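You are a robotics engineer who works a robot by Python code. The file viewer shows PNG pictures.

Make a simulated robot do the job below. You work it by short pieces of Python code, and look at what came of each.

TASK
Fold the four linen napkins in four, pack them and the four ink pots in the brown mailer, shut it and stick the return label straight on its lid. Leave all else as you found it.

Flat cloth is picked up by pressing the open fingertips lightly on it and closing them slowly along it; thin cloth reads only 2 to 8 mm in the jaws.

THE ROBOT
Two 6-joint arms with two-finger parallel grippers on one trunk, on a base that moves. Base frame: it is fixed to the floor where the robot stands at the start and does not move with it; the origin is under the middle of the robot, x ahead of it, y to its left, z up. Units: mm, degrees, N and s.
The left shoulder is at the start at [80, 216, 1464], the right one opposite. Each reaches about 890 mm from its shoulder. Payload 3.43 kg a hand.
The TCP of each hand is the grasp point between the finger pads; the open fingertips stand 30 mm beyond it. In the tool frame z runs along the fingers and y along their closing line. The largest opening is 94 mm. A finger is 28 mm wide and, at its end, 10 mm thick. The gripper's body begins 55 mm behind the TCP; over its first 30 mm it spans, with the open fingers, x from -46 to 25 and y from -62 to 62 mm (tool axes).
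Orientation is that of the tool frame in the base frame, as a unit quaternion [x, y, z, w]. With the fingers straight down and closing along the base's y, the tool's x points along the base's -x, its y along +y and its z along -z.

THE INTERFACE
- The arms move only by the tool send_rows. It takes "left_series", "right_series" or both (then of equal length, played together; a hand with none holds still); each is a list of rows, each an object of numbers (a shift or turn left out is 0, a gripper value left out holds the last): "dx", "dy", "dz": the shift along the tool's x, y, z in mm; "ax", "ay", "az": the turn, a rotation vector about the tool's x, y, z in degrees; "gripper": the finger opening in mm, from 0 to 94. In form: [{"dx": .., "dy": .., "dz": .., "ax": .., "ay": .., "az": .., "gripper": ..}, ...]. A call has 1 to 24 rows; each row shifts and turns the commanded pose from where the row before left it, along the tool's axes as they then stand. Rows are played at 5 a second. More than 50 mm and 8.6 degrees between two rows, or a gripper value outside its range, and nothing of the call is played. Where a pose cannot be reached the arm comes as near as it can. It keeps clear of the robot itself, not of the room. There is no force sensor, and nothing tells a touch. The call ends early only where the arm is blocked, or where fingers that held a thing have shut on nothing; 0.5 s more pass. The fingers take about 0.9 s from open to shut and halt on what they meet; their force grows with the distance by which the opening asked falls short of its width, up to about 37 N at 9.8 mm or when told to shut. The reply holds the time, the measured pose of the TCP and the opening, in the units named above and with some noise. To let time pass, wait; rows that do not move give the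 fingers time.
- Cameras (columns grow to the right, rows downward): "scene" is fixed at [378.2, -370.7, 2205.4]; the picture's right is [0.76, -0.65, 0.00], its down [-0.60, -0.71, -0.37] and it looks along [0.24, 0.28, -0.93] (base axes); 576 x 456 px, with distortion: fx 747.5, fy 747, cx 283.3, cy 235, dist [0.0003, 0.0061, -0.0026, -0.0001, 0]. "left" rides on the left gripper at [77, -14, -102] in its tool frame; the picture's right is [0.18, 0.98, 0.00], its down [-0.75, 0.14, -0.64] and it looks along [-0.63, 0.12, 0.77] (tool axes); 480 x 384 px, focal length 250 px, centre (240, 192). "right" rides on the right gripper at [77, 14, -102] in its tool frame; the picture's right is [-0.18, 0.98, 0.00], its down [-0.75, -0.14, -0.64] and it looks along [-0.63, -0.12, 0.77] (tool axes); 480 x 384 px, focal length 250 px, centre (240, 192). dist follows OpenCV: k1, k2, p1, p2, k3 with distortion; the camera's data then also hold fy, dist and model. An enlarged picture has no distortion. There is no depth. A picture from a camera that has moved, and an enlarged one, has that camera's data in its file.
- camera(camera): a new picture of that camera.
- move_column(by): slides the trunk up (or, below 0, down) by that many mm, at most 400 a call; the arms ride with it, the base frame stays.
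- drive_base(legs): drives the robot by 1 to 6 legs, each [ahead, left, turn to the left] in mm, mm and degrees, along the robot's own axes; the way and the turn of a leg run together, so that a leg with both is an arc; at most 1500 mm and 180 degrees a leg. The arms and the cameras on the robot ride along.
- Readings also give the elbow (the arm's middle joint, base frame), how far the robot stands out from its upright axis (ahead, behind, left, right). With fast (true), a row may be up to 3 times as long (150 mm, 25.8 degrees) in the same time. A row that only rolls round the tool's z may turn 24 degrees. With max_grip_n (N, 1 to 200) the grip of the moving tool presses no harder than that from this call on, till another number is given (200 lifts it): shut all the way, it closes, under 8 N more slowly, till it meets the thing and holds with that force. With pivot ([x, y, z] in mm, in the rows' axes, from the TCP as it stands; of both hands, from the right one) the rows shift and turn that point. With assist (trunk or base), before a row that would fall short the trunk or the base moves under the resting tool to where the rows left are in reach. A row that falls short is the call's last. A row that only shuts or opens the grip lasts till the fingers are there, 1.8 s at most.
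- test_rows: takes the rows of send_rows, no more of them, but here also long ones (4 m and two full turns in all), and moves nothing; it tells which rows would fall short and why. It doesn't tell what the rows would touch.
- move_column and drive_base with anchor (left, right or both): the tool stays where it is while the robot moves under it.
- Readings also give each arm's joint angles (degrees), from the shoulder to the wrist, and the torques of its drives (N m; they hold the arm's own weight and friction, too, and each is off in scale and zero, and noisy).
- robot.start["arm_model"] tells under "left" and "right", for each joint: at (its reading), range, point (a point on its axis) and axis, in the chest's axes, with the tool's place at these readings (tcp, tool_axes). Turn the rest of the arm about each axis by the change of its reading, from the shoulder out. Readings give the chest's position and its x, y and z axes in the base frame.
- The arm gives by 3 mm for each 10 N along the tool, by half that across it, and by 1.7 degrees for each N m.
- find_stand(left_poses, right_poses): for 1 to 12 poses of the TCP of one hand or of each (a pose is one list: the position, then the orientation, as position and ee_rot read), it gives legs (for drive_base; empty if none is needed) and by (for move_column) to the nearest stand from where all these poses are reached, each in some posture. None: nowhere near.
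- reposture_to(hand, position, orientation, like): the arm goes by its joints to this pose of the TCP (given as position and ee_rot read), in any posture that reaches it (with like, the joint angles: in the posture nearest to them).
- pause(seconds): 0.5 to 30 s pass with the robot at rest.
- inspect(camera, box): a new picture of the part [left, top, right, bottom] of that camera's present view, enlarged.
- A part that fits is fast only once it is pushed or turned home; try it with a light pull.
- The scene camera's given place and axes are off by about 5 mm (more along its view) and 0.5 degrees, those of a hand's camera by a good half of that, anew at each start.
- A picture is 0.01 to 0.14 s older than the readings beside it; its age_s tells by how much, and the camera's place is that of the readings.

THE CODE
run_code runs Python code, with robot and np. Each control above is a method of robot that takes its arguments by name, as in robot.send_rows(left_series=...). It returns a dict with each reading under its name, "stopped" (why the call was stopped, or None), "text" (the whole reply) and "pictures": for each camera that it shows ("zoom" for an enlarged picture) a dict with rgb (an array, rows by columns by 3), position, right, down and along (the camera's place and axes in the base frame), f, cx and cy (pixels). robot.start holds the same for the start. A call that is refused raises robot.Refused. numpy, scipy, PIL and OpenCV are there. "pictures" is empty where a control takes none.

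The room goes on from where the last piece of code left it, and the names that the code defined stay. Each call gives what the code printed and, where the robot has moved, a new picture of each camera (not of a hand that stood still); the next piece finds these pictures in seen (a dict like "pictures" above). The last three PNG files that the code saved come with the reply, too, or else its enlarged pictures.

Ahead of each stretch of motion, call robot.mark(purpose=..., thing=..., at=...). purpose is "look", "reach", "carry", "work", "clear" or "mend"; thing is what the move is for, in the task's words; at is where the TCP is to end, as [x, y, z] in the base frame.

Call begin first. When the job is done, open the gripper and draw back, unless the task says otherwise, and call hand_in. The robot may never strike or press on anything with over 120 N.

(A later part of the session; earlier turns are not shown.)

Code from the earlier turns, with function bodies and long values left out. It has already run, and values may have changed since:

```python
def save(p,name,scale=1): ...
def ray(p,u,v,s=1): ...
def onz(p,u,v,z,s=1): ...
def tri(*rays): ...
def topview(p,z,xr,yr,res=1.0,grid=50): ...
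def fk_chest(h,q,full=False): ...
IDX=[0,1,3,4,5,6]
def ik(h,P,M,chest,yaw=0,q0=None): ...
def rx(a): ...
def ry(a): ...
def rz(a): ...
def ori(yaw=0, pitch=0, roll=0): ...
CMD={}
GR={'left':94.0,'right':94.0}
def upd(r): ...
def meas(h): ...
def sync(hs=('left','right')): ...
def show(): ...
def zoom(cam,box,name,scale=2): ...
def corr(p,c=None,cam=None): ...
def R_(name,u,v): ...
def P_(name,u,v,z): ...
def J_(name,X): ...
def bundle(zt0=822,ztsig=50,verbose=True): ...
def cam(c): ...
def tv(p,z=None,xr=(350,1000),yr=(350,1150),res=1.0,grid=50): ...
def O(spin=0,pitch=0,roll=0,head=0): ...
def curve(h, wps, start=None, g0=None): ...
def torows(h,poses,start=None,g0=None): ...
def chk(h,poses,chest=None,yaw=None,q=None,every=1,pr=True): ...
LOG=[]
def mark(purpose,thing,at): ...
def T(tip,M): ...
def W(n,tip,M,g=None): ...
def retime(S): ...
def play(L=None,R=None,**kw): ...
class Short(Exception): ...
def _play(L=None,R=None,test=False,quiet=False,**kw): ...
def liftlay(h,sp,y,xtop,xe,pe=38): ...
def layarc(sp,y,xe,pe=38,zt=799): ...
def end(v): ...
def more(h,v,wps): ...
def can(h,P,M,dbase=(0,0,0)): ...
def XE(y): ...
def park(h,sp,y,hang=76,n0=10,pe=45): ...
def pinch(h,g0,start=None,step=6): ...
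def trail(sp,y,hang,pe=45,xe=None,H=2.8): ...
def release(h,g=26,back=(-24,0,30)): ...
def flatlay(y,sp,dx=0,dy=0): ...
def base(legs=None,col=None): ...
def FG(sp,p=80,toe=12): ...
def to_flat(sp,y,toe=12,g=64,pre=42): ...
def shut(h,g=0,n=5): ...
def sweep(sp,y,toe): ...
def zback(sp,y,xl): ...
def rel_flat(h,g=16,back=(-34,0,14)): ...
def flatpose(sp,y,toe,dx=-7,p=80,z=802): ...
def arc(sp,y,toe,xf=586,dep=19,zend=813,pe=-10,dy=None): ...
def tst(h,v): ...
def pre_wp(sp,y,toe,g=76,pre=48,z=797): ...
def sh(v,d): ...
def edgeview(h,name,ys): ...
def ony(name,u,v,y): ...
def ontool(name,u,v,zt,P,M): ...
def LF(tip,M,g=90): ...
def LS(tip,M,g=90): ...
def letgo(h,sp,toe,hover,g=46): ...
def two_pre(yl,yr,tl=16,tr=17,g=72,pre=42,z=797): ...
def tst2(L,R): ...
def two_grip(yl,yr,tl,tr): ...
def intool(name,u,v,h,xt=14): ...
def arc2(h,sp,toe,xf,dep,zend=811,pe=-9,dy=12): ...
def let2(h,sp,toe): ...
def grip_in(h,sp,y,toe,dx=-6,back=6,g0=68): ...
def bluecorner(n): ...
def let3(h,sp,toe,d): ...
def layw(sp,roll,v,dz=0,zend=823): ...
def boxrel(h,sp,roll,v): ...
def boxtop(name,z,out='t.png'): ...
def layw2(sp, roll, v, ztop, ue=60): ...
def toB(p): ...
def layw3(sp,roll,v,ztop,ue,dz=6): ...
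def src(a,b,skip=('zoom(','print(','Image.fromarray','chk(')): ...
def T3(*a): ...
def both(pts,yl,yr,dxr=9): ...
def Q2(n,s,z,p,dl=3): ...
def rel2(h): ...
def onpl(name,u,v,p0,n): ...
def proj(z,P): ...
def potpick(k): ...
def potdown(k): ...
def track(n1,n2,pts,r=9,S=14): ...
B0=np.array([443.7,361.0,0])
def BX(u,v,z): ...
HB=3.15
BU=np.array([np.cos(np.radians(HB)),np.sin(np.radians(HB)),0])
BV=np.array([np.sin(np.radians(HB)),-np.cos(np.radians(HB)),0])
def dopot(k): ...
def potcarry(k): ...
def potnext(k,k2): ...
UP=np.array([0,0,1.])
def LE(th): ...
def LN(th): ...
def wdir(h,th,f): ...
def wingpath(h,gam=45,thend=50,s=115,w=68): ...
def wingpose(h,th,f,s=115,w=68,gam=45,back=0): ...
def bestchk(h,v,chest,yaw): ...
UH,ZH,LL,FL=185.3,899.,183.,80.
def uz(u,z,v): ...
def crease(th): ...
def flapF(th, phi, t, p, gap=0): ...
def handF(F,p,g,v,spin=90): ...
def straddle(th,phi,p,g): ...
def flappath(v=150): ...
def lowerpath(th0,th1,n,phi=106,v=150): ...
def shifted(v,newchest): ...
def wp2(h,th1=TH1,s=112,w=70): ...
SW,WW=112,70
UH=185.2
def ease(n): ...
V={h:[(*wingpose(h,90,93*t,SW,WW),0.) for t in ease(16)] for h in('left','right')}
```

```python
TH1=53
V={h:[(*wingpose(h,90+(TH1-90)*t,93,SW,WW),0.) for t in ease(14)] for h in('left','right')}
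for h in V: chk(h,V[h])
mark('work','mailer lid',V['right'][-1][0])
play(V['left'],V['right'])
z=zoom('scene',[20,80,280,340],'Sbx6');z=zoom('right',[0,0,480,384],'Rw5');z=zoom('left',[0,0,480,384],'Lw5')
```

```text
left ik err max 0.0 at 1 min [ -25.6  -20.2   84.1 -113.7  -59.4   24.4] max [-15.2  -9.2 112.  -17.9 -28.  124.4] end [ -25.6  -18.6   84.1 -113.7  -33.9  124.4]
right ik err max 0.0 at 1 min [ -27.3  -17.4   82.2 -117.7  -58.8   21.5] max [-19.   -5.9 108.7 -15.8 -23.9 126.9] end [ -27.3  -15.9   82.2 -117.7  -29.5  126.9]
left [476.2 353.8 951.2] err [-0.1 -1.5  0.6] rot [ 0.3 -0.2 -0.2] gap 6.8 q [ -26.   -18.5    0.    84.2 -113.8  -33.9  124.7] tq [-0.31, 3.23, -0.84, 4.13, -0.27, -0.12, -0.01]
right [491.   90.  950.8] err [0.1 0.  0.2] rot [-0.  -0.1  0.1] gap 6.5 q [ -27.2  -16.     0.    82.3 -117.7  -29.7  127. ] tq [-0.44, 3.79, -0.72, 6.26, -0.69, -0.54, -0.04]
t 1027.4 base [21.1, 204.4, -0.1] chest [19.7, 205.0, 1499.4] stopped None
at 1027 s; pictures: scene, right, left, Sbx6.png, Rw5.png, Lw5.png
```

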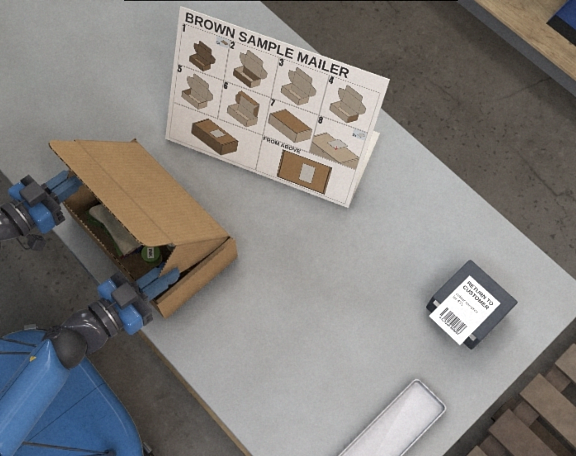

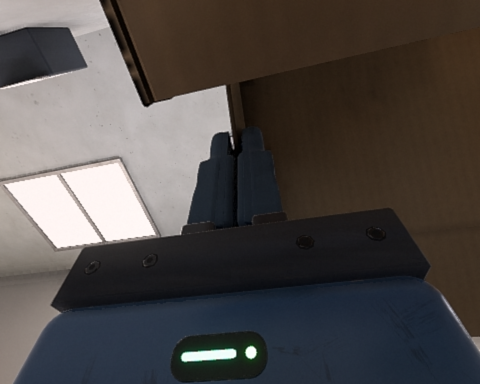

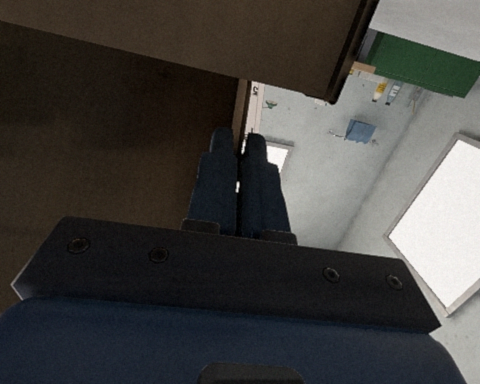

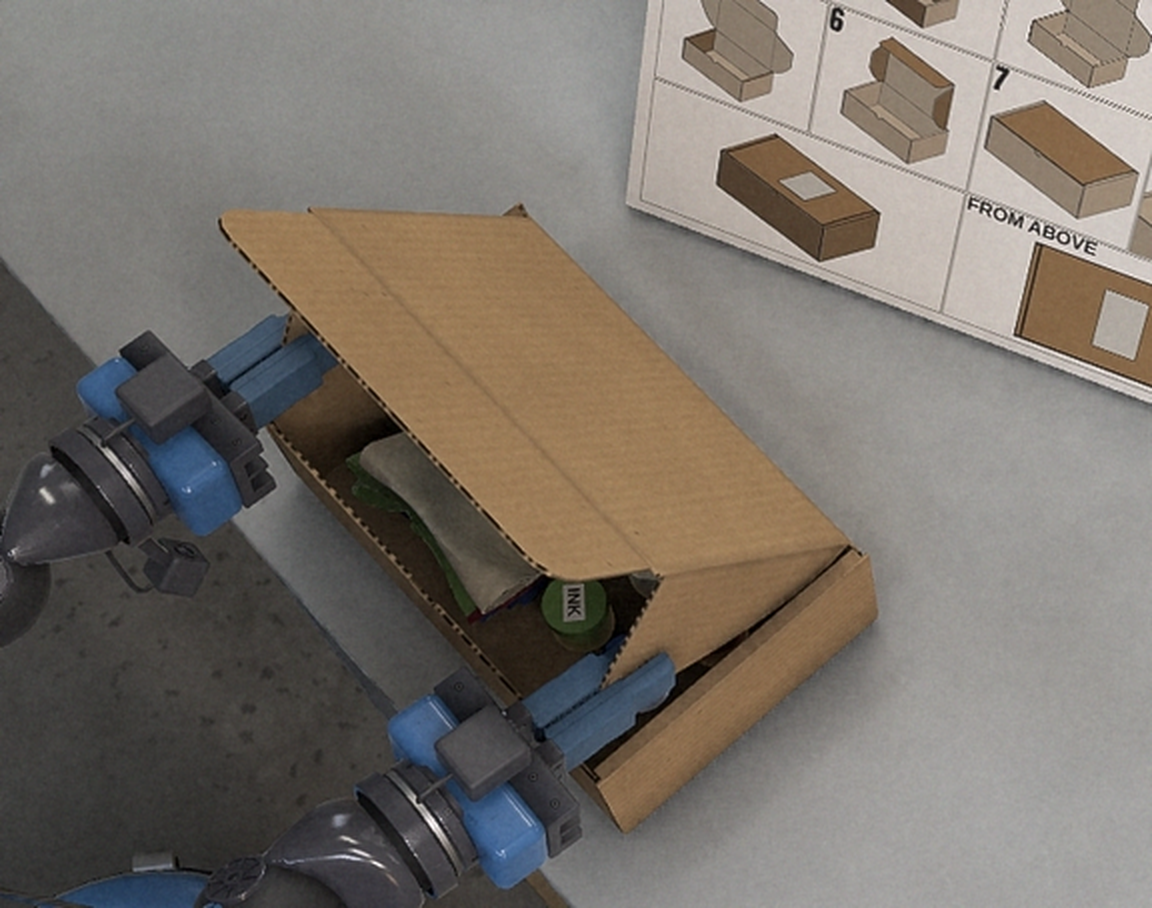

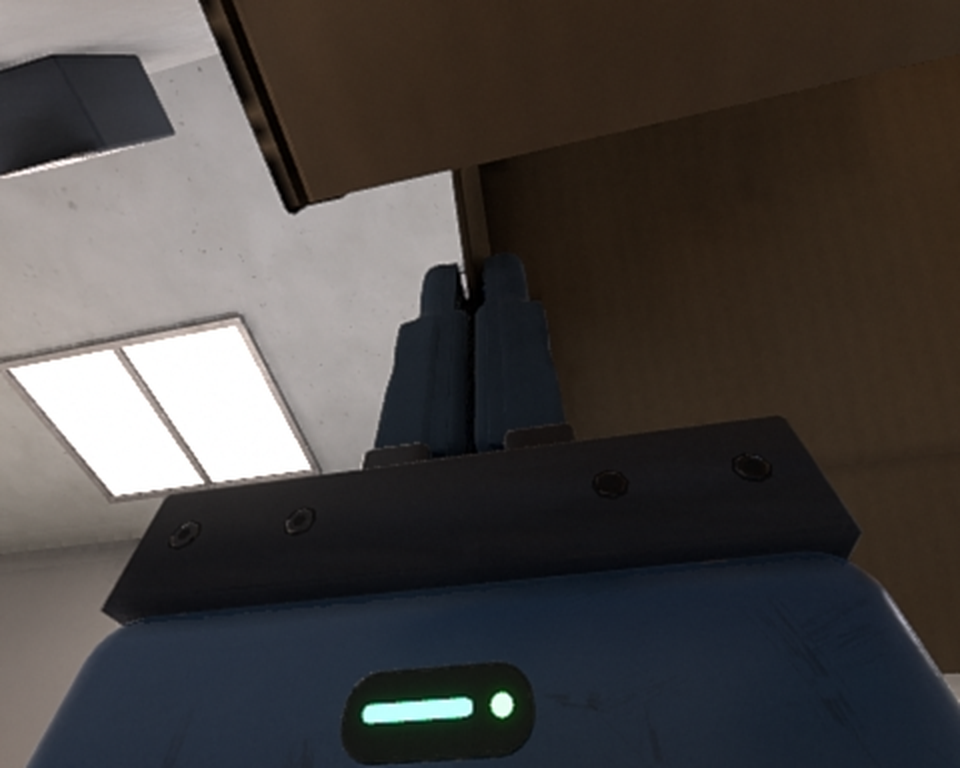

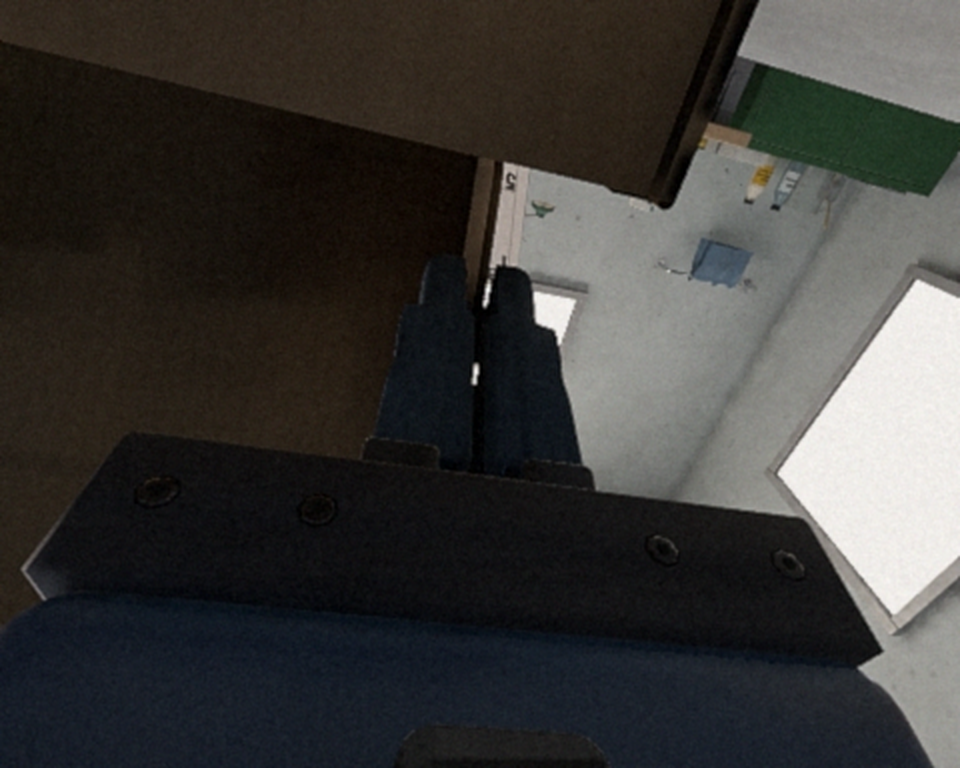

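```python
def LP(th,s,n,v): return BX(UH,v,ZH)+s*LE(th)+n*LN(th)
for nm,X in (('crease L',LP(TH1,183,-1.5,2.7)),('crease R',LP(TH1,183,-1.5,278)),('flap tip R',LP(TH1,263,-1.5,262)),('flap tip L',LP(TH1,263,-1.5,20)),('hinge R',LP(TH1,0,-1.5,278)),('hinge L',LP(TH1,0,-1.5,2.7))): print(nm,J_('Sbx6',X).round(0))
def handpts(g,h='right'):
    P=[]
    for sy in(-1,1):
        for zz,t in [(30,7),(26,10),(20,10),(10,10),(9,16),(0,16),(-10,17),(-20,22),(-35,23),(-55,25)]:
            for xx in(-14,0,14):
                for yy in (g/2,g/2+t): P.append((xx,sy*yy,zz))
    for zz in(-55,-70,-85,-105):
        for yy in np.linspace(-62,62,9):
            for xx in(-25,25): P.append((xx,yy,zz))
        for yy in(-22,0,22): P.append((-46,yy,zz))
    c=np.array([77,14 if h=='right' else -14,-102])
    for a in(-22,22):
        for b in(-22,22):
            for d in(-25,15): P.append(c+[a,b,d])
    return np.array(P,float)
def plates(th,phi):
    e=LE(th);n=LN(th);a=np.radians(phi);f=np.cos(a)*e+np.sin(a)*n
    return {'lid':(LP(th,0,0,2),e,183,BV,277),'flap':(LP(th,183,0,7),f,80,BV,267),'wl':(LP(th,60,0,4),e,88,n,88),'wr':(LP(th,60,0,277),e,88,n,88),
     'front':(BX(-1,-9,800),UP,98,BV,298),'right':(BX(-2,285,800),UP,98,BU,187),'left':(BX(-2,-4,800),UP,98,BU,187)}
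def clear_(pose,th,phi,h='right',skip=()):
    p,M,g=pose;X=p+handpts(g,h)@M.T;out={}
    for k,(o,a,la,b,lb) in plates(th,phi).items():
        if k in skip: continue
        d=X-o;q=np.clip(d@a,0,la)[:,None]*a+np.clip(d@b,0,lb)[:,None]*b
        out[k]=np.linalg.norm(d-q,axis=1).min()-1.5
    k=min(out,key=out.get);return k,round(out[k],1)
VF=160
PS=18
start=handF(flapF(TH1,0,58,PS,10),PS,50,VF)
print(toB(start[0]+30*start[1][:,2]))
pb,Mb=wingpose('right',TH1,93,SW,WW,45,48)
v=curve('right',[(3,pb,Mb,18),W(5,BX(0,300,1030),O(25,55,0,HB),30),W(5,BX(8,255,1128),O(60,36,0,HB),44),W(4,BX(52,195,1136),O(85,27,0,HB),50),(3,start[0],start[1],50)],g0=18)
Q,E=chk('right',v)
for a,q in zip(v,Q): print(toB(a[0]+30*a[1][:,2]).round(0),clear_(a,TH1,0),q[IDX].round(0))
print(tst('right',v))
```

```text
crease L [[311. 204.]]
crease R [[661. 573.]]
flap tip R [[538. 566.]]
flap tip L [[218. 222.]]
hinge R [[852. 541.]]
hinge L [[531. 214.]]
[  80.7  160.  1108.6]
right ik err max 0.0 at 9 min [ -34.3  -29.6   84.4 -115.4 -111.9  -67.1] max [-19.2  17.8 139.4  -8.8 -24.  125.5] end [ -30.5   17.8  110.1   -8.8 -111.6  -67.1]
[ 41. 273. 947.] ('wr', np.float64(3.8)) [ -30.  -19.   84. -115.  -32.  126.]
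[ 23. 273. 950.] ('wr', np.float64(3.8)) [ -33.  -21.   86. -113.  -34.  124.]
[ 14. 273. 953.] ('wr', np.float64(9.8)) [ -34.  -22.   88. -111.  -36.  123.]
[ 11. 275. 959.] ('wr', np.float64(14.9)) [-32. -25.  95. -98. -29. 104.]
[  8. 282. 973.] ('wr', np.float64(19.6)) [-28. -27. 103. -75. -24.  74.]
[  5. 290. 991.] ('wr', np.float64(29.2)) [-24. -29. 112. -47. -26.  39.]
[   2.  297. 1011.] ('wr', np.float64(43.8)) [-21. -30. 119. -28. -34.  13.]
[   0.  300. 1030.] ('flap', np.float64(59.6)) [-20. -28. 125. -20. -45.  -1.]
[  -0.  297. 1051.] ('flap', np.float64(45.4)) [-19. -27. 130. -14. -54. -13.]
[   0.  289. 1076.] ('flap', np.float64(26.4)) [-20. -23. 135. -12. -66. -23.]
[   2.  278. 1100.] ('flap', np.float64(11.1)) [-22. -18. 138. -11. -78. -30.]
[   5.  266. 1118.] ('flap', np.float64(20.9)) [-24. -12. 139. -12. -89. -37.]
[   8.  255. 1128.] ('flap', np.float64(26.4)) [-26.  -7. 139. -13. -97. -43.]
[  15.  242. 1132.] ('flap', np.float64(26.8)) [ -27.   -3.  137.  -13. -101.  -49.]
[  27.  226. 1134.] ('flap', np.float64(20.8)) [ -28.    1.  134.  -13. -105.  -54.]
[  40.  209. 1136.] ('flap', np.float64(15.5)) [ -29.    5.  129.  -13. -108.  -60.]
[  52.  195. 1136.] ('flap', np.float64(11.2)) [ -30.    9.  125.  -13. -110.  -65.]
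[  62.  182. 1132.] ('flap', np.float64(9.1)) [ -30.   13.  121.  -11. -111.  -66.]
[  72.  171. 1122.] ('flap', np.float64(8.8)) [ -30.   15.  116.  -10. -112.  -66.]
[  81.  160. 1109.] ('flap', np.float64(9.3)) [ -31.   18.  110.   -9. -112.  -67.]
every row is in reach
at 1027 s; pictures: scene
```

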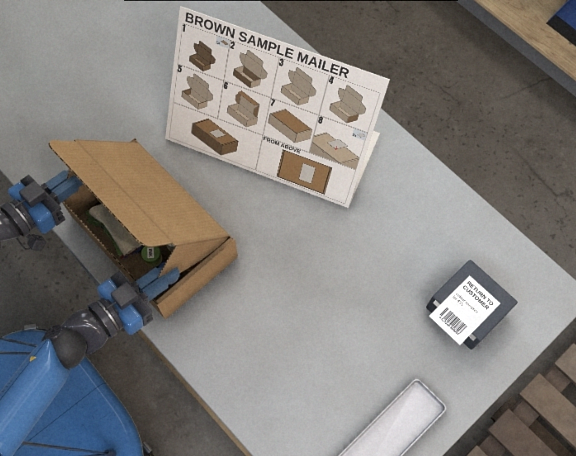

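```python
def hold(h,n): return [(CMD[h][0],CMD[h][1],GR[h])]*n
mark('reach','mailer front flap',start[0])
play(hold('left',1),[(CMD['right'][0],CMD['right'][1],24.)],max_grip_n=20,quiet=True)
v=curve('right',[(3,pb,Mb,24),W(5,BX(-3,312,1030),O(25,55,0,HB),34),W(5,BX(3,275,1131),O(60,37,0,HB),46),W(4,BX(52,200,1139),O(85,28,0,HB),50),(3,start[0],start[1],50)])
Q,E=chk('right',v);print([clear_(a,TH1,0)[1] for a in v])
assert E.max()<1
play(None,v)
z=zoom('scene',[20,80,280,340],'Sbx7');z=zoom('right',[0,0,480,384],'Rw6')
```

```text
right ik err max 0.0 at 11 min [ -34.3  -30.5   84.4 -115.5 -111.8  -67.2] max [-15.6  17.8 141.3  -8.7 -22.8 125.6] end [ -30.5   17.8  110.2   -8.7 -111.6  -67.2]
[np.float64(6.8), np.float64(6.7), np.float64(11.5), np.float64(17.6), np.float64(20.6), np.float64(31.5), np.float64(47.4), np.float64(64.4), np.float64(56.2), np.float64(39.7), np.float64(27.7), np.float64(31.0), np.float64(35.6), np.float64(32.4), np.float64(25.0), np.float64(18.2), np.float64(13.5), np.float64(11.2), np.float64(9.7), np.float64(9.3)]
left [475.6 354.1 951.2] err [-0.7 -1.2  0.6] rot [0.  0.1 0.1] gap 6.1 q [ -26.4  -18.6    0.    84.4 -112.7  -34.2  123.5] tq [-0.35, 3.78, -0.38, 4.78, -0.43, -0.26, 0.0]
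right [ 524.9  205.5 1136.8] err [ 1.1  0.3 -0.3] rot [-0.3  0.1 -0.1] gap 50.5 q [ -30.3   17.9    0.   110.    -8.7 -111.9  -67.3] tq [0.0, 12.08, -0.69, 5.88, -0.06, 0.51, -0.05]
t 1032.7 base [21.1, 204.4, -0.1] chest [19.8, 205.6, 1499.4] stopped None
at 1033 s; pictures: scene, right, Sbx7.png, Rw6.png
```

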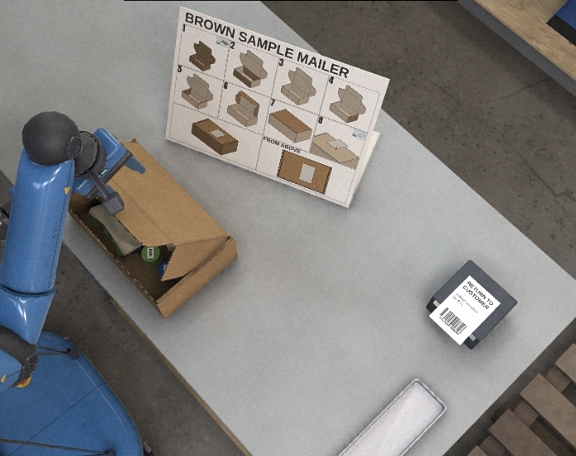

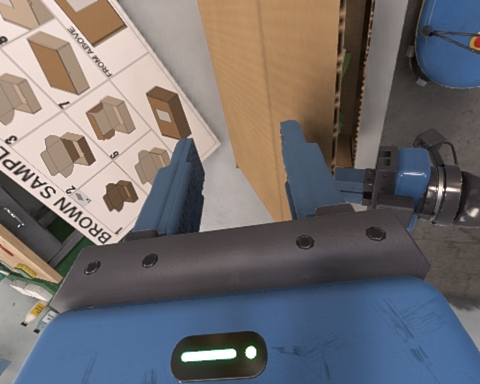

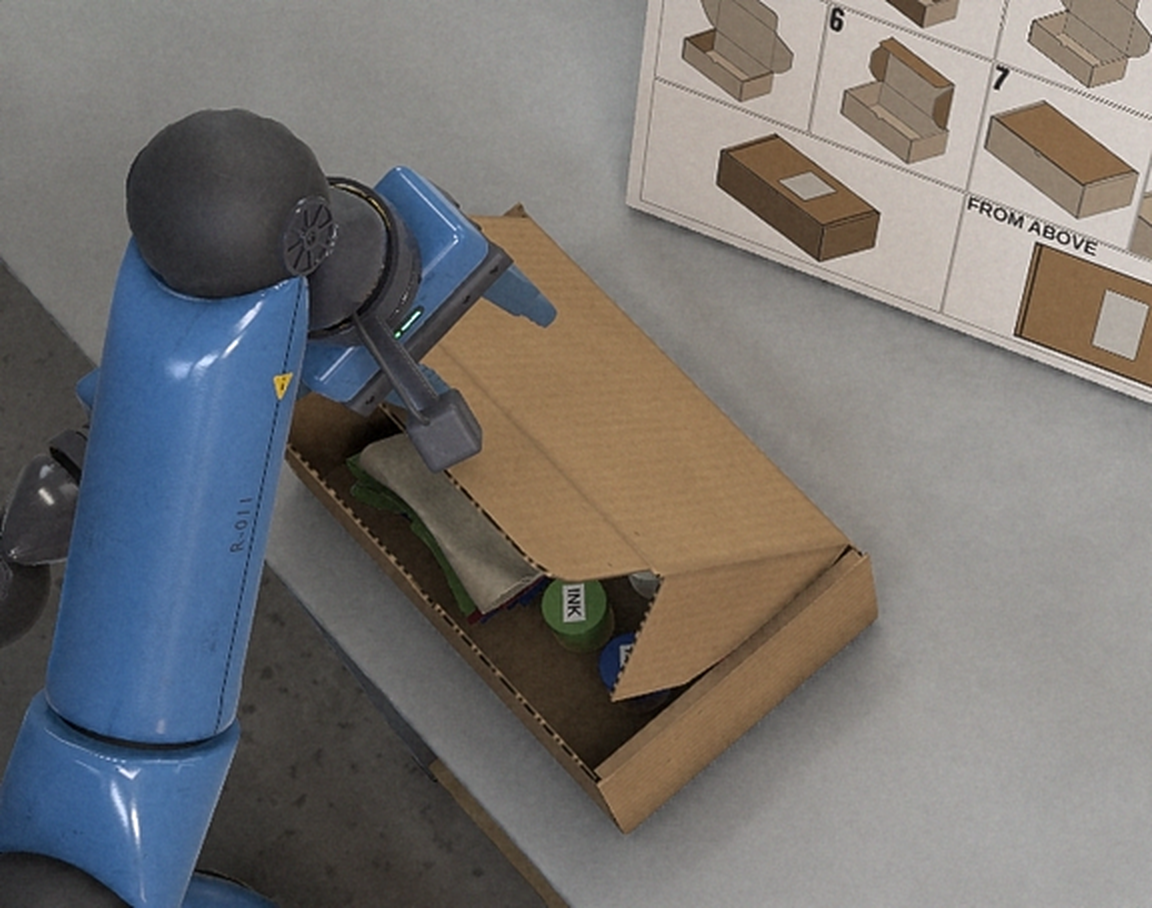

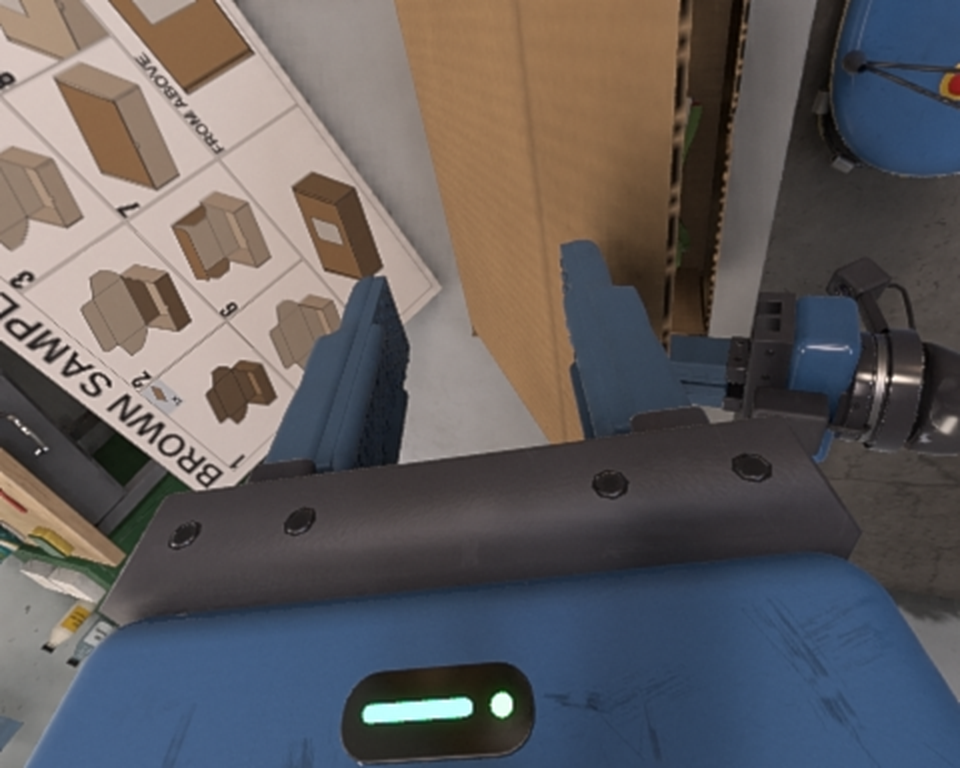

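```python
PHI=106;G_=50
def pitchof(th): return 17+(TH1-th)*0.75
tf=straddle(TH1,PHI,17,G_)[1];print(tf)
v=[handF(flapF(TH1,0,58,18,3),18,G_,VF)]
for t_ in ease(15):
    phi=PHI*t_;t=np.interp(phi,[0,30,66,80,PHI],[58,51,41,41,tf[0]]);v.append(handF(flapF(TH1,phi,t,17),17,G_,VF))
    pose=v[-1];X=pose[0]+pose[1]@np.array([0,25,30]);Y=pose[0]+pose[1]@np.array([0,-25,30])
    print(round(phi),clear_(pose,TH1,phi),clear_(pose,TH1,phi,skip=('flap',)),(toB(X)[[0,2]]-crease(TH1)).round(0),(toB(Y)[[0,2]]-crease(TH1)).round(0))
chk('right',v)
mark('work','mailer front flap',v[-1][0])
play(None,v)
z=zoom('scene',[20,80,280,340],'Sbx8');z=zoom('right',[0,0,480,384],'Rw7');z=zoom('left',[0,0,480,384],'Lw7')
```

```text
[46.9 28.6]
4 ('flap', np.float64(-0.2)) ('lid', np.float64(52.9)) [-29.  46.] [19. 61.]
10 ('flap', np.float64(0.3)) ('lid', np.float64(50.9)) [-32.  42.] [16. 56.]
16 ('flap', np.float64(0.7)) ('lid', np.float64(48.6)) [-35.  36.] [13. 51.]
23 ('flap', np.float64(0.7)) ('lid', np.float64(43.9)) [-37.  30.] [11. 44.]
31 ('flap', np.float64(0.6)) ('lid', np.float64(36.6)) [-39.  22.] [ 9. 37.]
40 ('flap', np.float64(0.5)) ('lid', np.float64(29.2)) [-39.  15.] [ 9. 29.]
49 ('flap', np.float64(0.4)) ('lid', np.float64(22.6)) [-38.   7.] [10. 22.]
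57 ('flap', np.float64(0.2)) ('lid', np.float64(15.8)) [-39.   0.] [ 9. 15.]
66 ('flap', np.float64(0.1)) ('lid', np.float64(10.1)) [-39.  -7.] [9. 8.]
75 ('flap', np.float64(0.0)) ('lid', np.float64(6.3)) [-39. -14.] [9. 1.]
83 ('flap', np.float64(0.0)) ('lid', np.float64(4.4)) [-37. -19.] [11. -5.]
90 ('flap', np.float64(0.0)) ('lid', np.float64(2.3)) [-35. -25.] [ 12. -10.]
96 ('flap', np.float64(-0.0)) ('lid', np.float64(0.9)) [-34. -29.] [ 14. -15.]
102 ('flap', np.float64(0.0)) ('lid', np.float64(0.2)) [-31. -33.] [ 16. -19.]
106 ('lid', np.float64(0.0)) ('lid', np.float64(0.0)) [-29. -37.] [ 18. -22.]
right ik err max 0.0 at 0 min [ -31.6   10.7  101.9   -8.8 -111.6  -66.8] max [-30.8  16.7 110.9  -7.9 -97.7 -64.4] end [-30.9  11.  101.9  -7.9 -97.7 -64.4]
left [476.7 354.4 950.1] err [ 0.4 -0.9 -0.5] rot [-0.1 -0.1  0.1] gap 6.1 q [ -26.1  -18.3    0.    83.9 -113.2  -34.1  124. ] tq [-1.46, 4.82, -0.39, 7.88, -0.83, -1.14, 0.01]
right [ 513.2  205.5 1048.4] err [0.  0.9 3.8] rot [ 0.2 -0.3 -0.1] gap 50.7 q [-30.8  11.    0.  102.6  -7.8 -98.1 -64.5] tq [0.44, 8.03, -0.78, 3.16, -0.23, 0.32, -0.06]
t 1036.1 base [21.0, 204.4, -0.1] chest [19.1, 205.6, 1499.4] stopped None
at 1036 s; pictures: scene, right, Sbx8.png, Rw7.png, Lw7.png
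```

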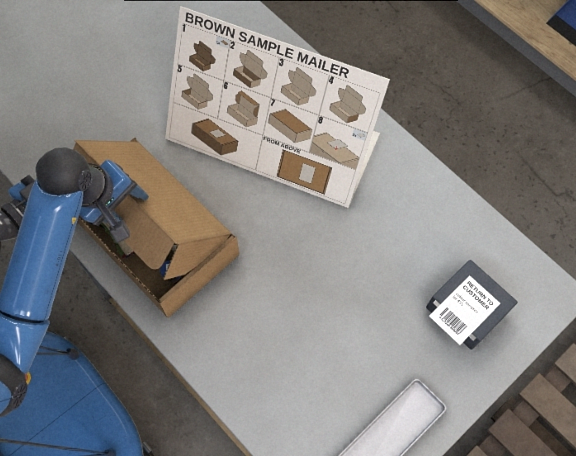

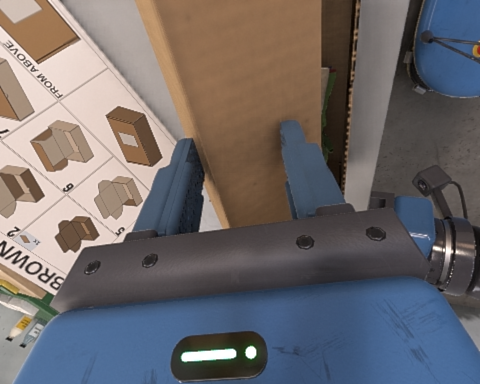

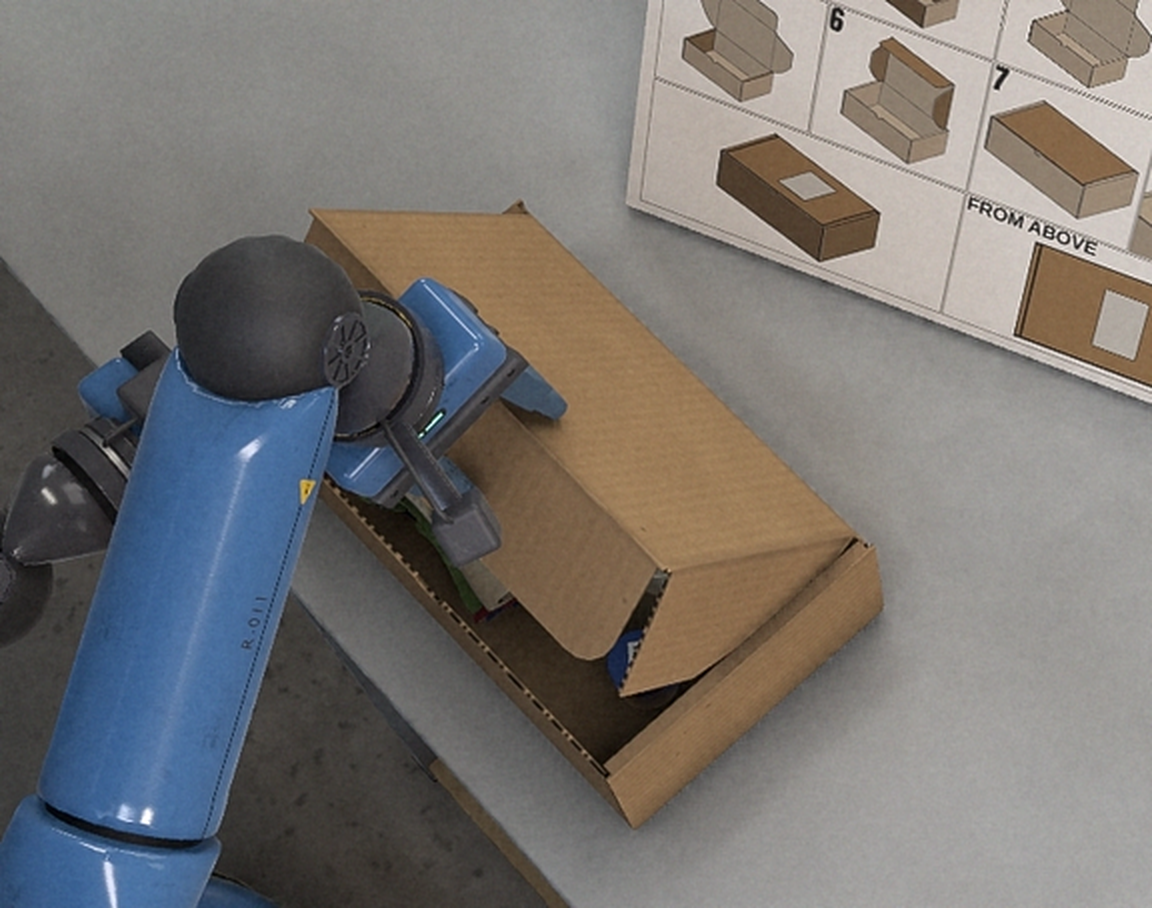

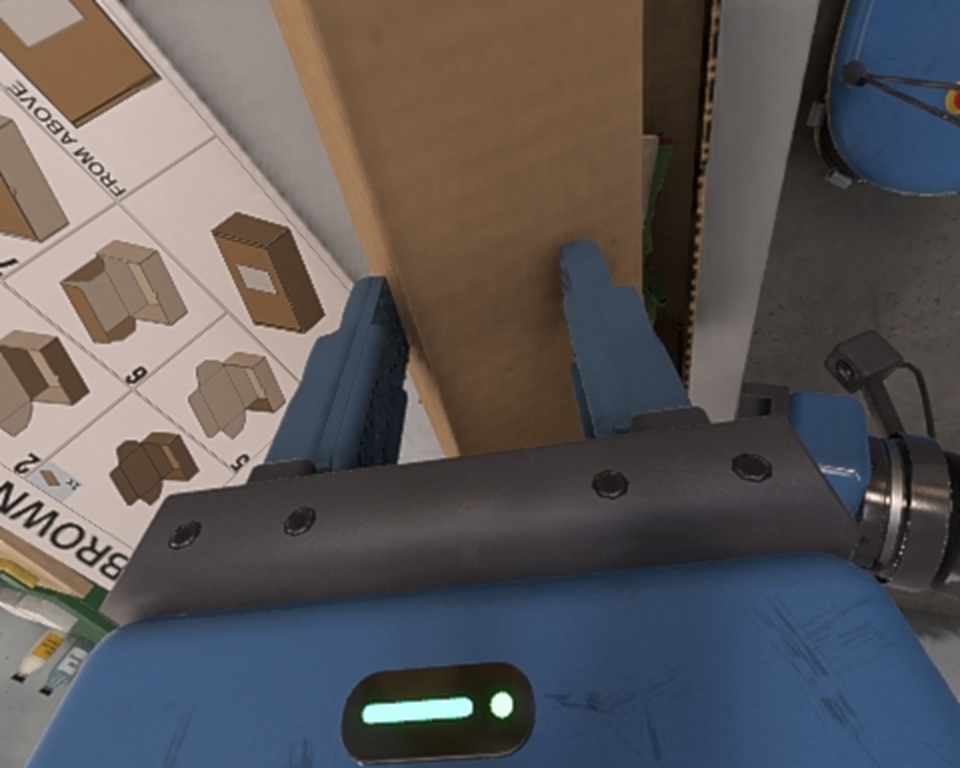

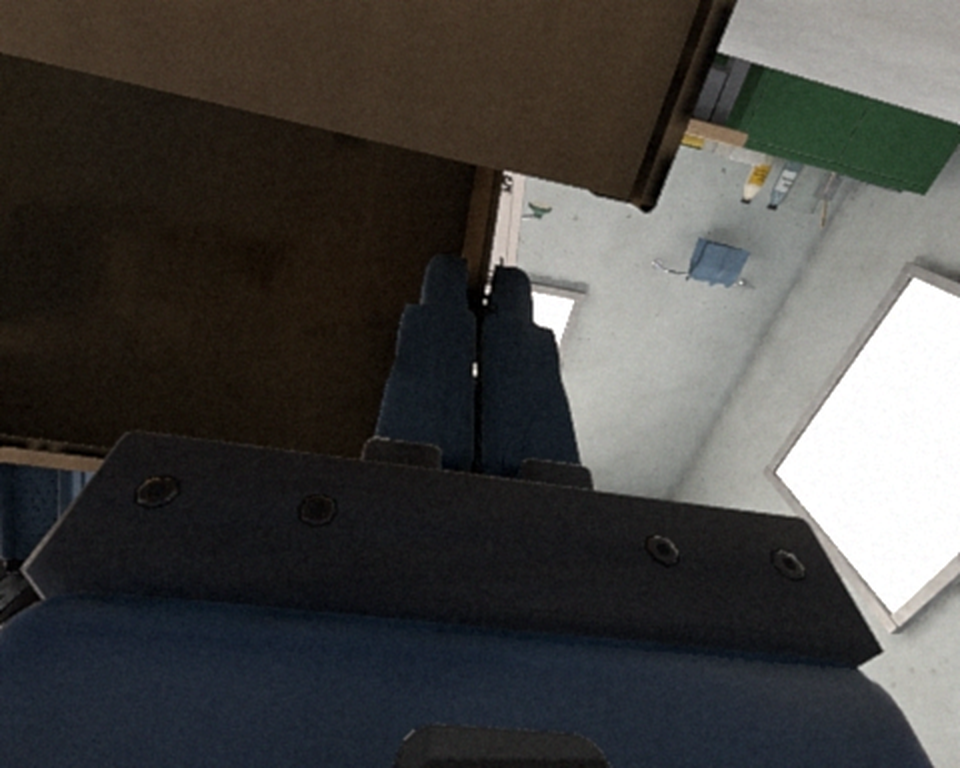

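```python
o=track('Sbx7','Sbx8',[(521,208,898),(868,556,898),(876,612,800),(626,828,800),(598,782,898),(660,575,1045),(615,697,963)],r=7,S=16)
z=zoom('scene',[130,200,250,320],'Sf1');z=zoom('right',[120,0,400,230],'Rf1')
for i in (-2,-1): print(LOG[i]['right_joint torques'],LOG[i]['left_joint torques'])
```

```text
(521, 208) (1, -3) 0.97 [628.2 376.4 898. ] [1.6 1.2 0. ]
(868, 556) (6, -8) 0.93 [646.7  81.9 898. ] [5.4 1.6 0. ]
(876, 612) (6, -8) 0.98 [648.3  85.6 800. ] [5.7 1.6 0. ]
(626, 828) (9, -5) 0.93 [461.   74.9 800. ] [ 5.6 -0.9  0. ]
(598, 782) (10, -5) 0.97 [459.   73.3 898. ] [ 5.6 -1.2  0. ]
(660, 575) (7, -4) 0.92 [ 534.4   87.6 1045. ] [ 3.8 -0.5  0. ]
(615, 697) (8, -4) 0.98 [488.2  81.6 963. ] [ 4.4 -0.9  0. ]
[0.0, 12.08, -0.69, 5.88, -0.06, 0.51, -0.05] [-0.35, 3.78, -0.38, 4.78, -0.43, -0.26, 0.0]
[0.44, 8.03, -0.78, 3.16, -0.23, 0.32, -0.06] [-1.46, 4.82, -0.39, 7.88, -0.83, -1.14, 0.01]
at 1036 s; pictures: Sf1.png, Rf1.png
```

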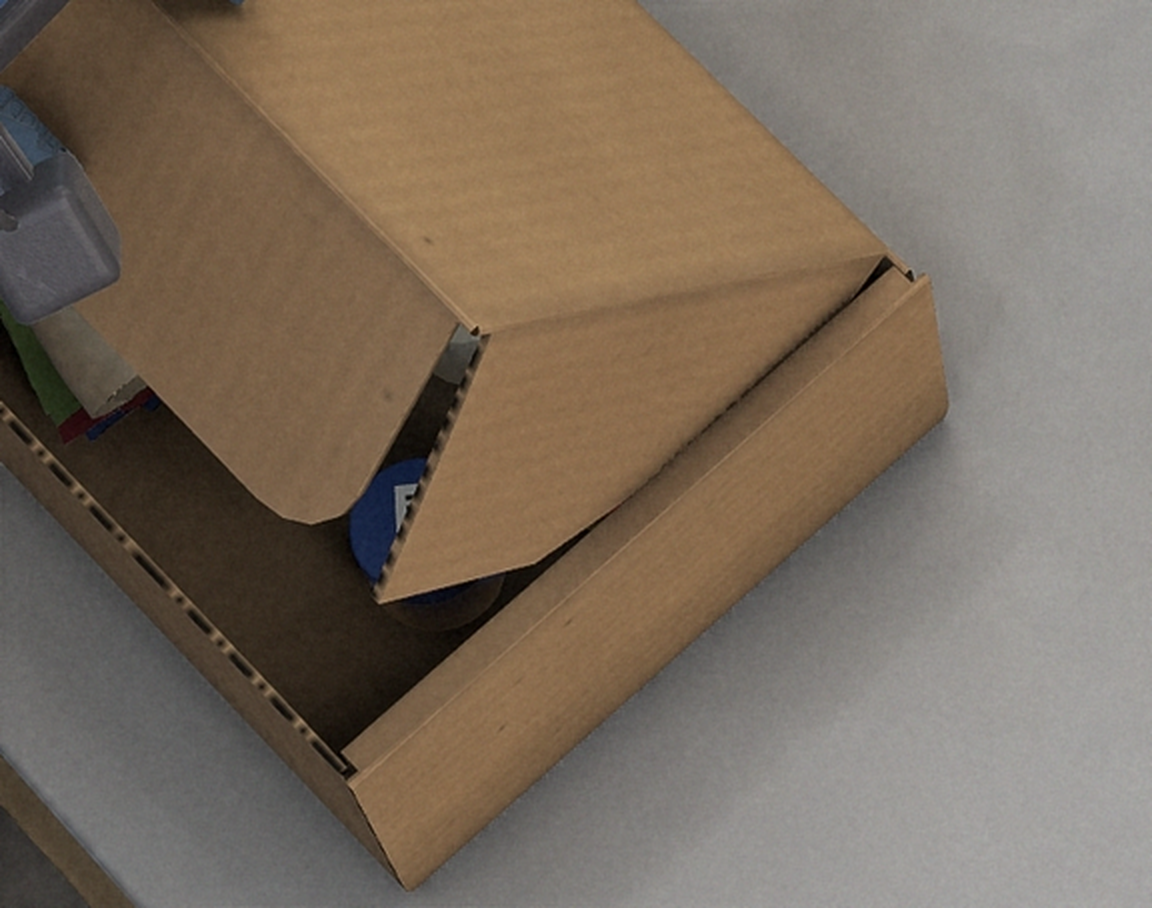

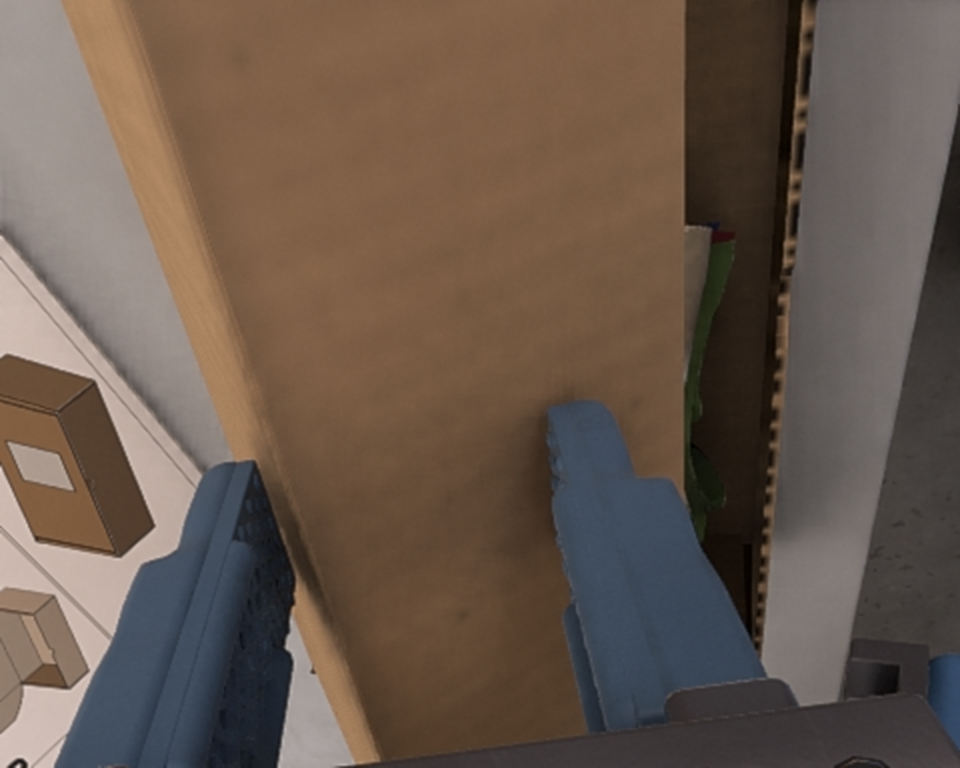

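```python
def plane_(nm,a,b):
    o,d1=R_(nm,*a);_,d2=R_(nm,*b);n=np.cross(d1,d2);n/=np.linalg.norm(n);return o,n
def line3(A,B,vs=(10,140,270)):
    (o1,n1),(o2,n2)=plane_(*A),plane_(*B);out=[]
    for v in vs: out.append(np.linalg.solve(np.stack([n1,n2,BV]),[n1@o1,n2@o2,BV@BX(0,v,0)]))
    return np.array(out)
def setbox(b0,hb):
    global B0,HB,BU,BV
    B0=np.array([b0[0],b0[1],0.]);HB=hb;a=np.radians(hb);BU=np.array([np.cos(a),np.sin(a),0]);BV=np.array([np.sin(a),-np.cos(a),0])
setbox((443.7+1.7,361.0-1.1),3.15+0.8)
tipl=line3(('Sf1',(80,317),(250,489)),('Rf1',(685,10),(685,470)))
rid=line3(('Sf1',(190,32),(462,318)),('Rf1',(135,0),(262,410)))
rim=line3(('Sf1',(10,415),(345,768)),('Rf1',(809,10),(762,600)))
for nm,L_ in (('tip',tipl),('ridge',rid),('rim',rim)): print(nm,[toB(p).tolist() for p in L_])
t=toB(tipl[1]);c=toB(rid[1]);print('flap angle',np.degrees(np.arctan2(t[2]-c[2],c[0]-t[0])),np.hypot(t[2]-c[2],c[0]-t[0]),'lid',np.degrees(np.arctan2(c[2]-ZH,UH-c[0])),np.hypot(c[2]-ZH,UH-c[0]),'tip radius',np.hypot(t[2]-ZH,UH-t[0]))
P,M=meas('right')
for sy in(-1,1): print(toB(P+M@np.array([0,25.3*sy,30])))
```

```text
tip [[24.5, 10.0, 907.4], [23.8, 140.0, 933.1], [23.1, 270.0, 958.8]]
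ridge [[75.1, 10.0, 1052.6], [74.1, 140.0, 1048.5], [73.0, 270.0, 1044.5]]
rim [[-0.7, 10.0, 886.9], [-0.4, 140.0, 889.8], [-0.0, 270.0, 892.6]]
flap angle -66.44880613645812 125.88586100114657 lid 53.382342425415395 186.2618049950123 tip radius 164.96293523091785
[  90.   159.  1027.2]
[  41.7  158.4 1012.3]
at 1036 s; pictures: none, as the robot has not moved
```

```python
def flapang(nm,u,v,C,lo=60,hi=130,th=53,off=1.5):
    o,d=R_(nm,u,v);o2=toB(o)[[0,2]];d2=np.array([d@BU,d[2]]);d2/=np.linalg.norm(d2);best=[]
    ph=np.arange(lo,hi,0.1);a=np.radians(th-ph)
    X=np.array(C)+80*np.stack([-np.cos(a),np.sin(a)],1)+off*np.stack([np.sin(a),np.cos(a)],1)
    e=(X-o2)@np.array([-d2[1],d2[0]]);i=np.where(e[:-1]*e[1:]<0)[0];return ph[i].round(1)
C=crease(53.2);print(C)
for a in (('Sf1',80,317),('Sf1',250,489),('Rf1',685,10),('Rf1',685,470),('Lw7',10,455),('Lw7',90,462)): print(a,flapang(*a,C))
z=zoom('left',[0,170,110,260],'Lf1')
```

```text
[  75.6 1045.5]
('Sf1', 80, 317) [98.]
('Sf1', 250, 489) [99.3]
('Rf1', 685, 10) [101.2]
('Rf1', 685, 470) [100.7]
('Lw7', 10, 455) [99.9]
('Lw7', 90, 462) [100.4]
at 1036 s; pictures: Lf1.png
```

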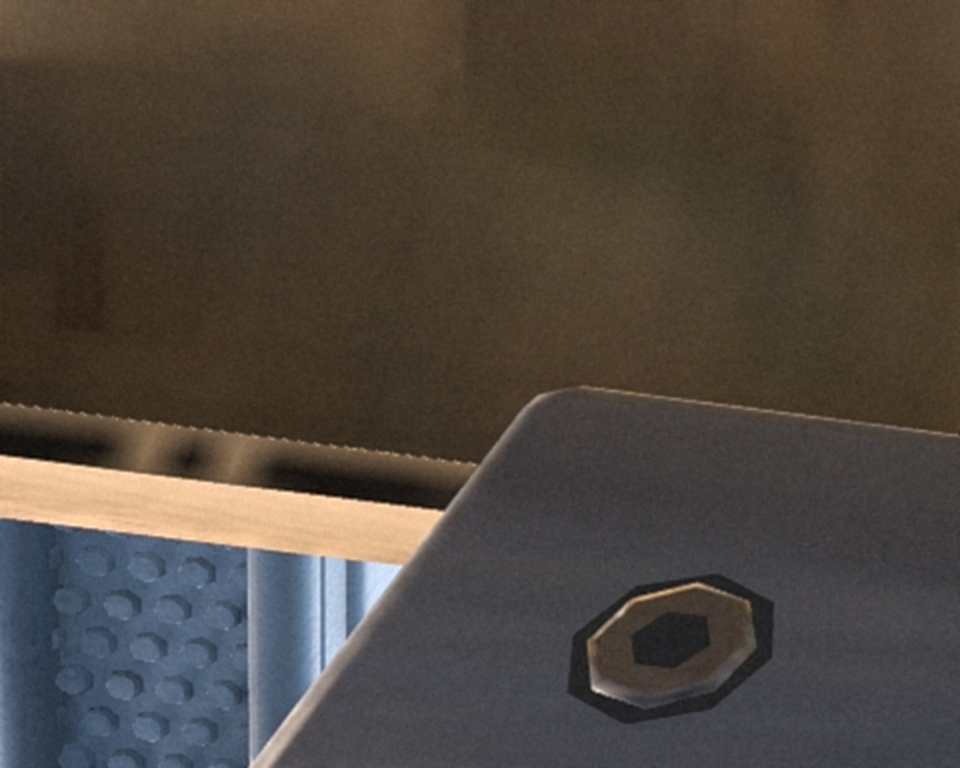

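```python
Pl,Ml=CMD['left']
park=BX(50,-75,990);Mpk=O(-90,22,-35,HB)
v=curve('left',[(3,Pl-Ml[:,2]*48,Ml,24),W(5,BX(5,-45,965),O(-30,60,-12,HB),36),W(7,park,Mpk,50)],g0=24)
Q,E=chk('left',v)
for a,q in zip(v,Q): print(toB(a[0]+30*a[1][:,2]).round(0),clear_(a,TH1,100,'left'),q[IDX].round(0))
print(tst('left',v))
```

```text
left ik err max 0.0 at 9 min [ -34.7  -32.1   86.2 -110.7  -95.1 -111.9] max [ 27.5  -2.  113.4  48.1  -5.3 122.8] end [  25.4   -2.   104.5   40.4  -95.1 -111.9]
[ 39.   8. 948.] ('wl', np.float64(6.8)) [ -30.  -21.   86. -111.  -37.  123.]
[ 22.   8. 950.] ('wl', np.float64(7.8)) [ -33.  -23.   88. -108.  -40.  122.]
[ 13.   7. 953.] ('wl', np.float64(13.5)) [ -35.  -24.   89. -107.  -42.  121.]
[ 10.   4. 955.] ('wl', np.float64(16.4)) [ -29.  -27.   94. -106.  -32.  112.]
[  8.  -6. 957.] ('wl', np.float64(16.3)) [ -20.  -30.   99. -102.  -18.   99.]
[  7. -20. 960.] ('wl', np.float64(18.3)) [-10. -32. 104. -61.  -5.  49.]
[  6. -34. 962.] ('wl', np.float64(24.4)) [  1. -32. 108.  34. -13. -55.]
[  5. -45. 965.] ('wl', np.float64(32.2)) [  8. -32. 112.  38. -25. -67.]
[  6. -51. 969.] ('wl', np.float64(38.9)) [ 16. -30. 113.  47. -39. -84.]
[  9. -56. 972.] ('wl', np.float64(44.3)) [ 22. -27. 113.  48. -52. -92.]
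[ 14. -61. 976.] ('wl', np.float64(49.1)) [ 26. -23. 113.  47. -63. -97.]
[ 21. -65. 979.] ('flap', np.float64(53.4)) [  27.  -18.  112.   46.  -73. -101.]
[ 29. -69. 983.] ('flap', np.float64(57.9)) [  28.  -13.  110.   44.  -81. -105.]
[ 39. -72. 986.] ('flap', np.float64(63.1)) [  27.   -7.  108.   42.  -89. -108.]
[ 50. -75. 990.] ('wl', np.float64(66.3)) [  25.   -2.  104.   40.  -95. -112.]
left hand would fall short: row 6, 7, 8, 9, 10, 11, 12, 13, 14, 15 (row 6: the arm can't take that pose from this posture; short by 3.0 mm and 1.0 degrees; another posture of the arm reaches the last pose; with assist the robot lo
at 1036 s; pictures: scene
```

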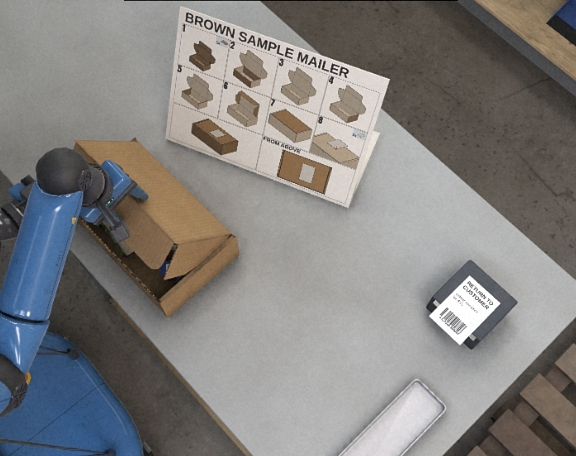

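```python
v=curve('left',[(3,Pl-Ml[:,2]*48,Ml,24),W(4,BX(2,-12,958),O(-8,58,0,HB),32),W(4,BX(12,-48,972),O(-42,40,-10,HB),42),W(6,park,Mpk,50)],g0=24)
Q,E=chk('left',v)
for a,q in zip(v,Q): print(toB(a[0]+30*a[1][:,2]).round(0),clear_(a,TH1,100,'left'),q[IDX].round(0))
t=tst('left',v);print(t)
if 'every row' in t:
    mark('clear','mailer lid wing',v[-1][0])
    play([(Pl,Ml,24.)],None,quiet=True)
    play(v,None)
    z=zoom('scene',[20,80,280,340],'Sbx9');z=zoom('right',[0,0,480,384],'Rw8');z=zoom('left',[0,0,480,384],'Lw8')
```

```text
left ik err max 0.0 at 11 min [ -34.7  -30.1   86.2 -110.7  -95.1 -111.9] max [ 25.4  -2.  120.1  40.4 -31.7 122.8] end [  25.4   -2.   104.5   40.4  -95.1 -111.9]
[ 39.   8. 948.] ('wl', np.float64(7.0)) [ -30.  -21.   86. -111.  -37.  123.]
[ 22.   8. 950.] ('wl', np.float64(7.8)) [ -33.  -23.   88. -108.  -40.  122.]
[ 13.   7. 953.] ('wl', np.float64(13.5)) [ -35.  -24.   89. -107.  -42.  121.]
[  9.   6. 953.] ('wl', np.float64(16.4)) [-33. -27.  96. -95. -37. 106.]
[  6.   1. 954.] ('wl', np.float64(18.0)) [-30. -28. 101. -79. -33.  88.]
[  4.  -5. 956.] ('wl', np.float64(17.0)) [-27. -29. 107. -61. -32.  66.]
[  2. -12. 958.] ('wl', np.float64(16.6)) [-23. -30. 111. -43. -34.  45.]
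[  3. -19. 962.] ('wl', np.float64(18.4)) [-15. -30. 114. -22. -33.  14.]
[  5. -28. 965.] ('wl', np.float64(21.0)) [ -6. -29. 117.  -3. -38. -16.]
[  9. -39. 969.] ('wl', np.float64(25.2)) [  1. -27. 119.   8. -47. -36.]
[ 12. -48. 972.] ('wl', np.float64(31.6)) [  5. -24. 120.  13. -57. -50.]
[ 17. -54. 976.] ('wl', np.float64(37.1)) [ 12. -22. 119.  22. -62. -66.]
[ 22. -59. 979.] ('flap', np.float64(42.4)) [ 17. -19. 118.  29. -69. -79.]
[ 28. -63. 983.] ('flap', np.float64(48.2)) [ 21. -15. 115.  34. -76. -89.]
[ 35. -68. 986.] ('flap', np.float64(54.7)) [ 23. -11. 112.  37. -83. -98.]
[ 42. -72. 988.] ('flap', np.float64(61.7)) [  25.   -7.  109.   39.  -90. -105.]
[ 50. -75. 990.] ('wl', np.float64(66.3)) [  25.   -2.  104.   40.  -95. -112.]
every row is in reach
left [ 480.   453.7 1013. ] err [ 0.3 -1.   0.2] rot [0.2 0.2 0.1] gap 51.2 q [  24.9   -1.9    0.   104.5   40.1  -95.1 -111.7] tq [-0.84, 8.82, -0.22, 6.66, 0.77, 0.29, -0.03]
right [ 512.8  205.1 1046.1] err [-0.4  0.5  1.5] rot [ 0.1 -0.2 -0.1] gap 51.0 q [-30.8  11.    0.  102.3  -7.8 -97.9 -64.5] tq [0.73, 10.33, -0.68, 4.75, -0.38, 0.39, -0.08]
t 1041.7 base [21.1, 204.4, -0.1] chest [19.0, 205.2, 1499.4] stopped None
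at 1042 s; pictures: scene, left, Sbx9.png, Rw8.png, Lw8.png
```

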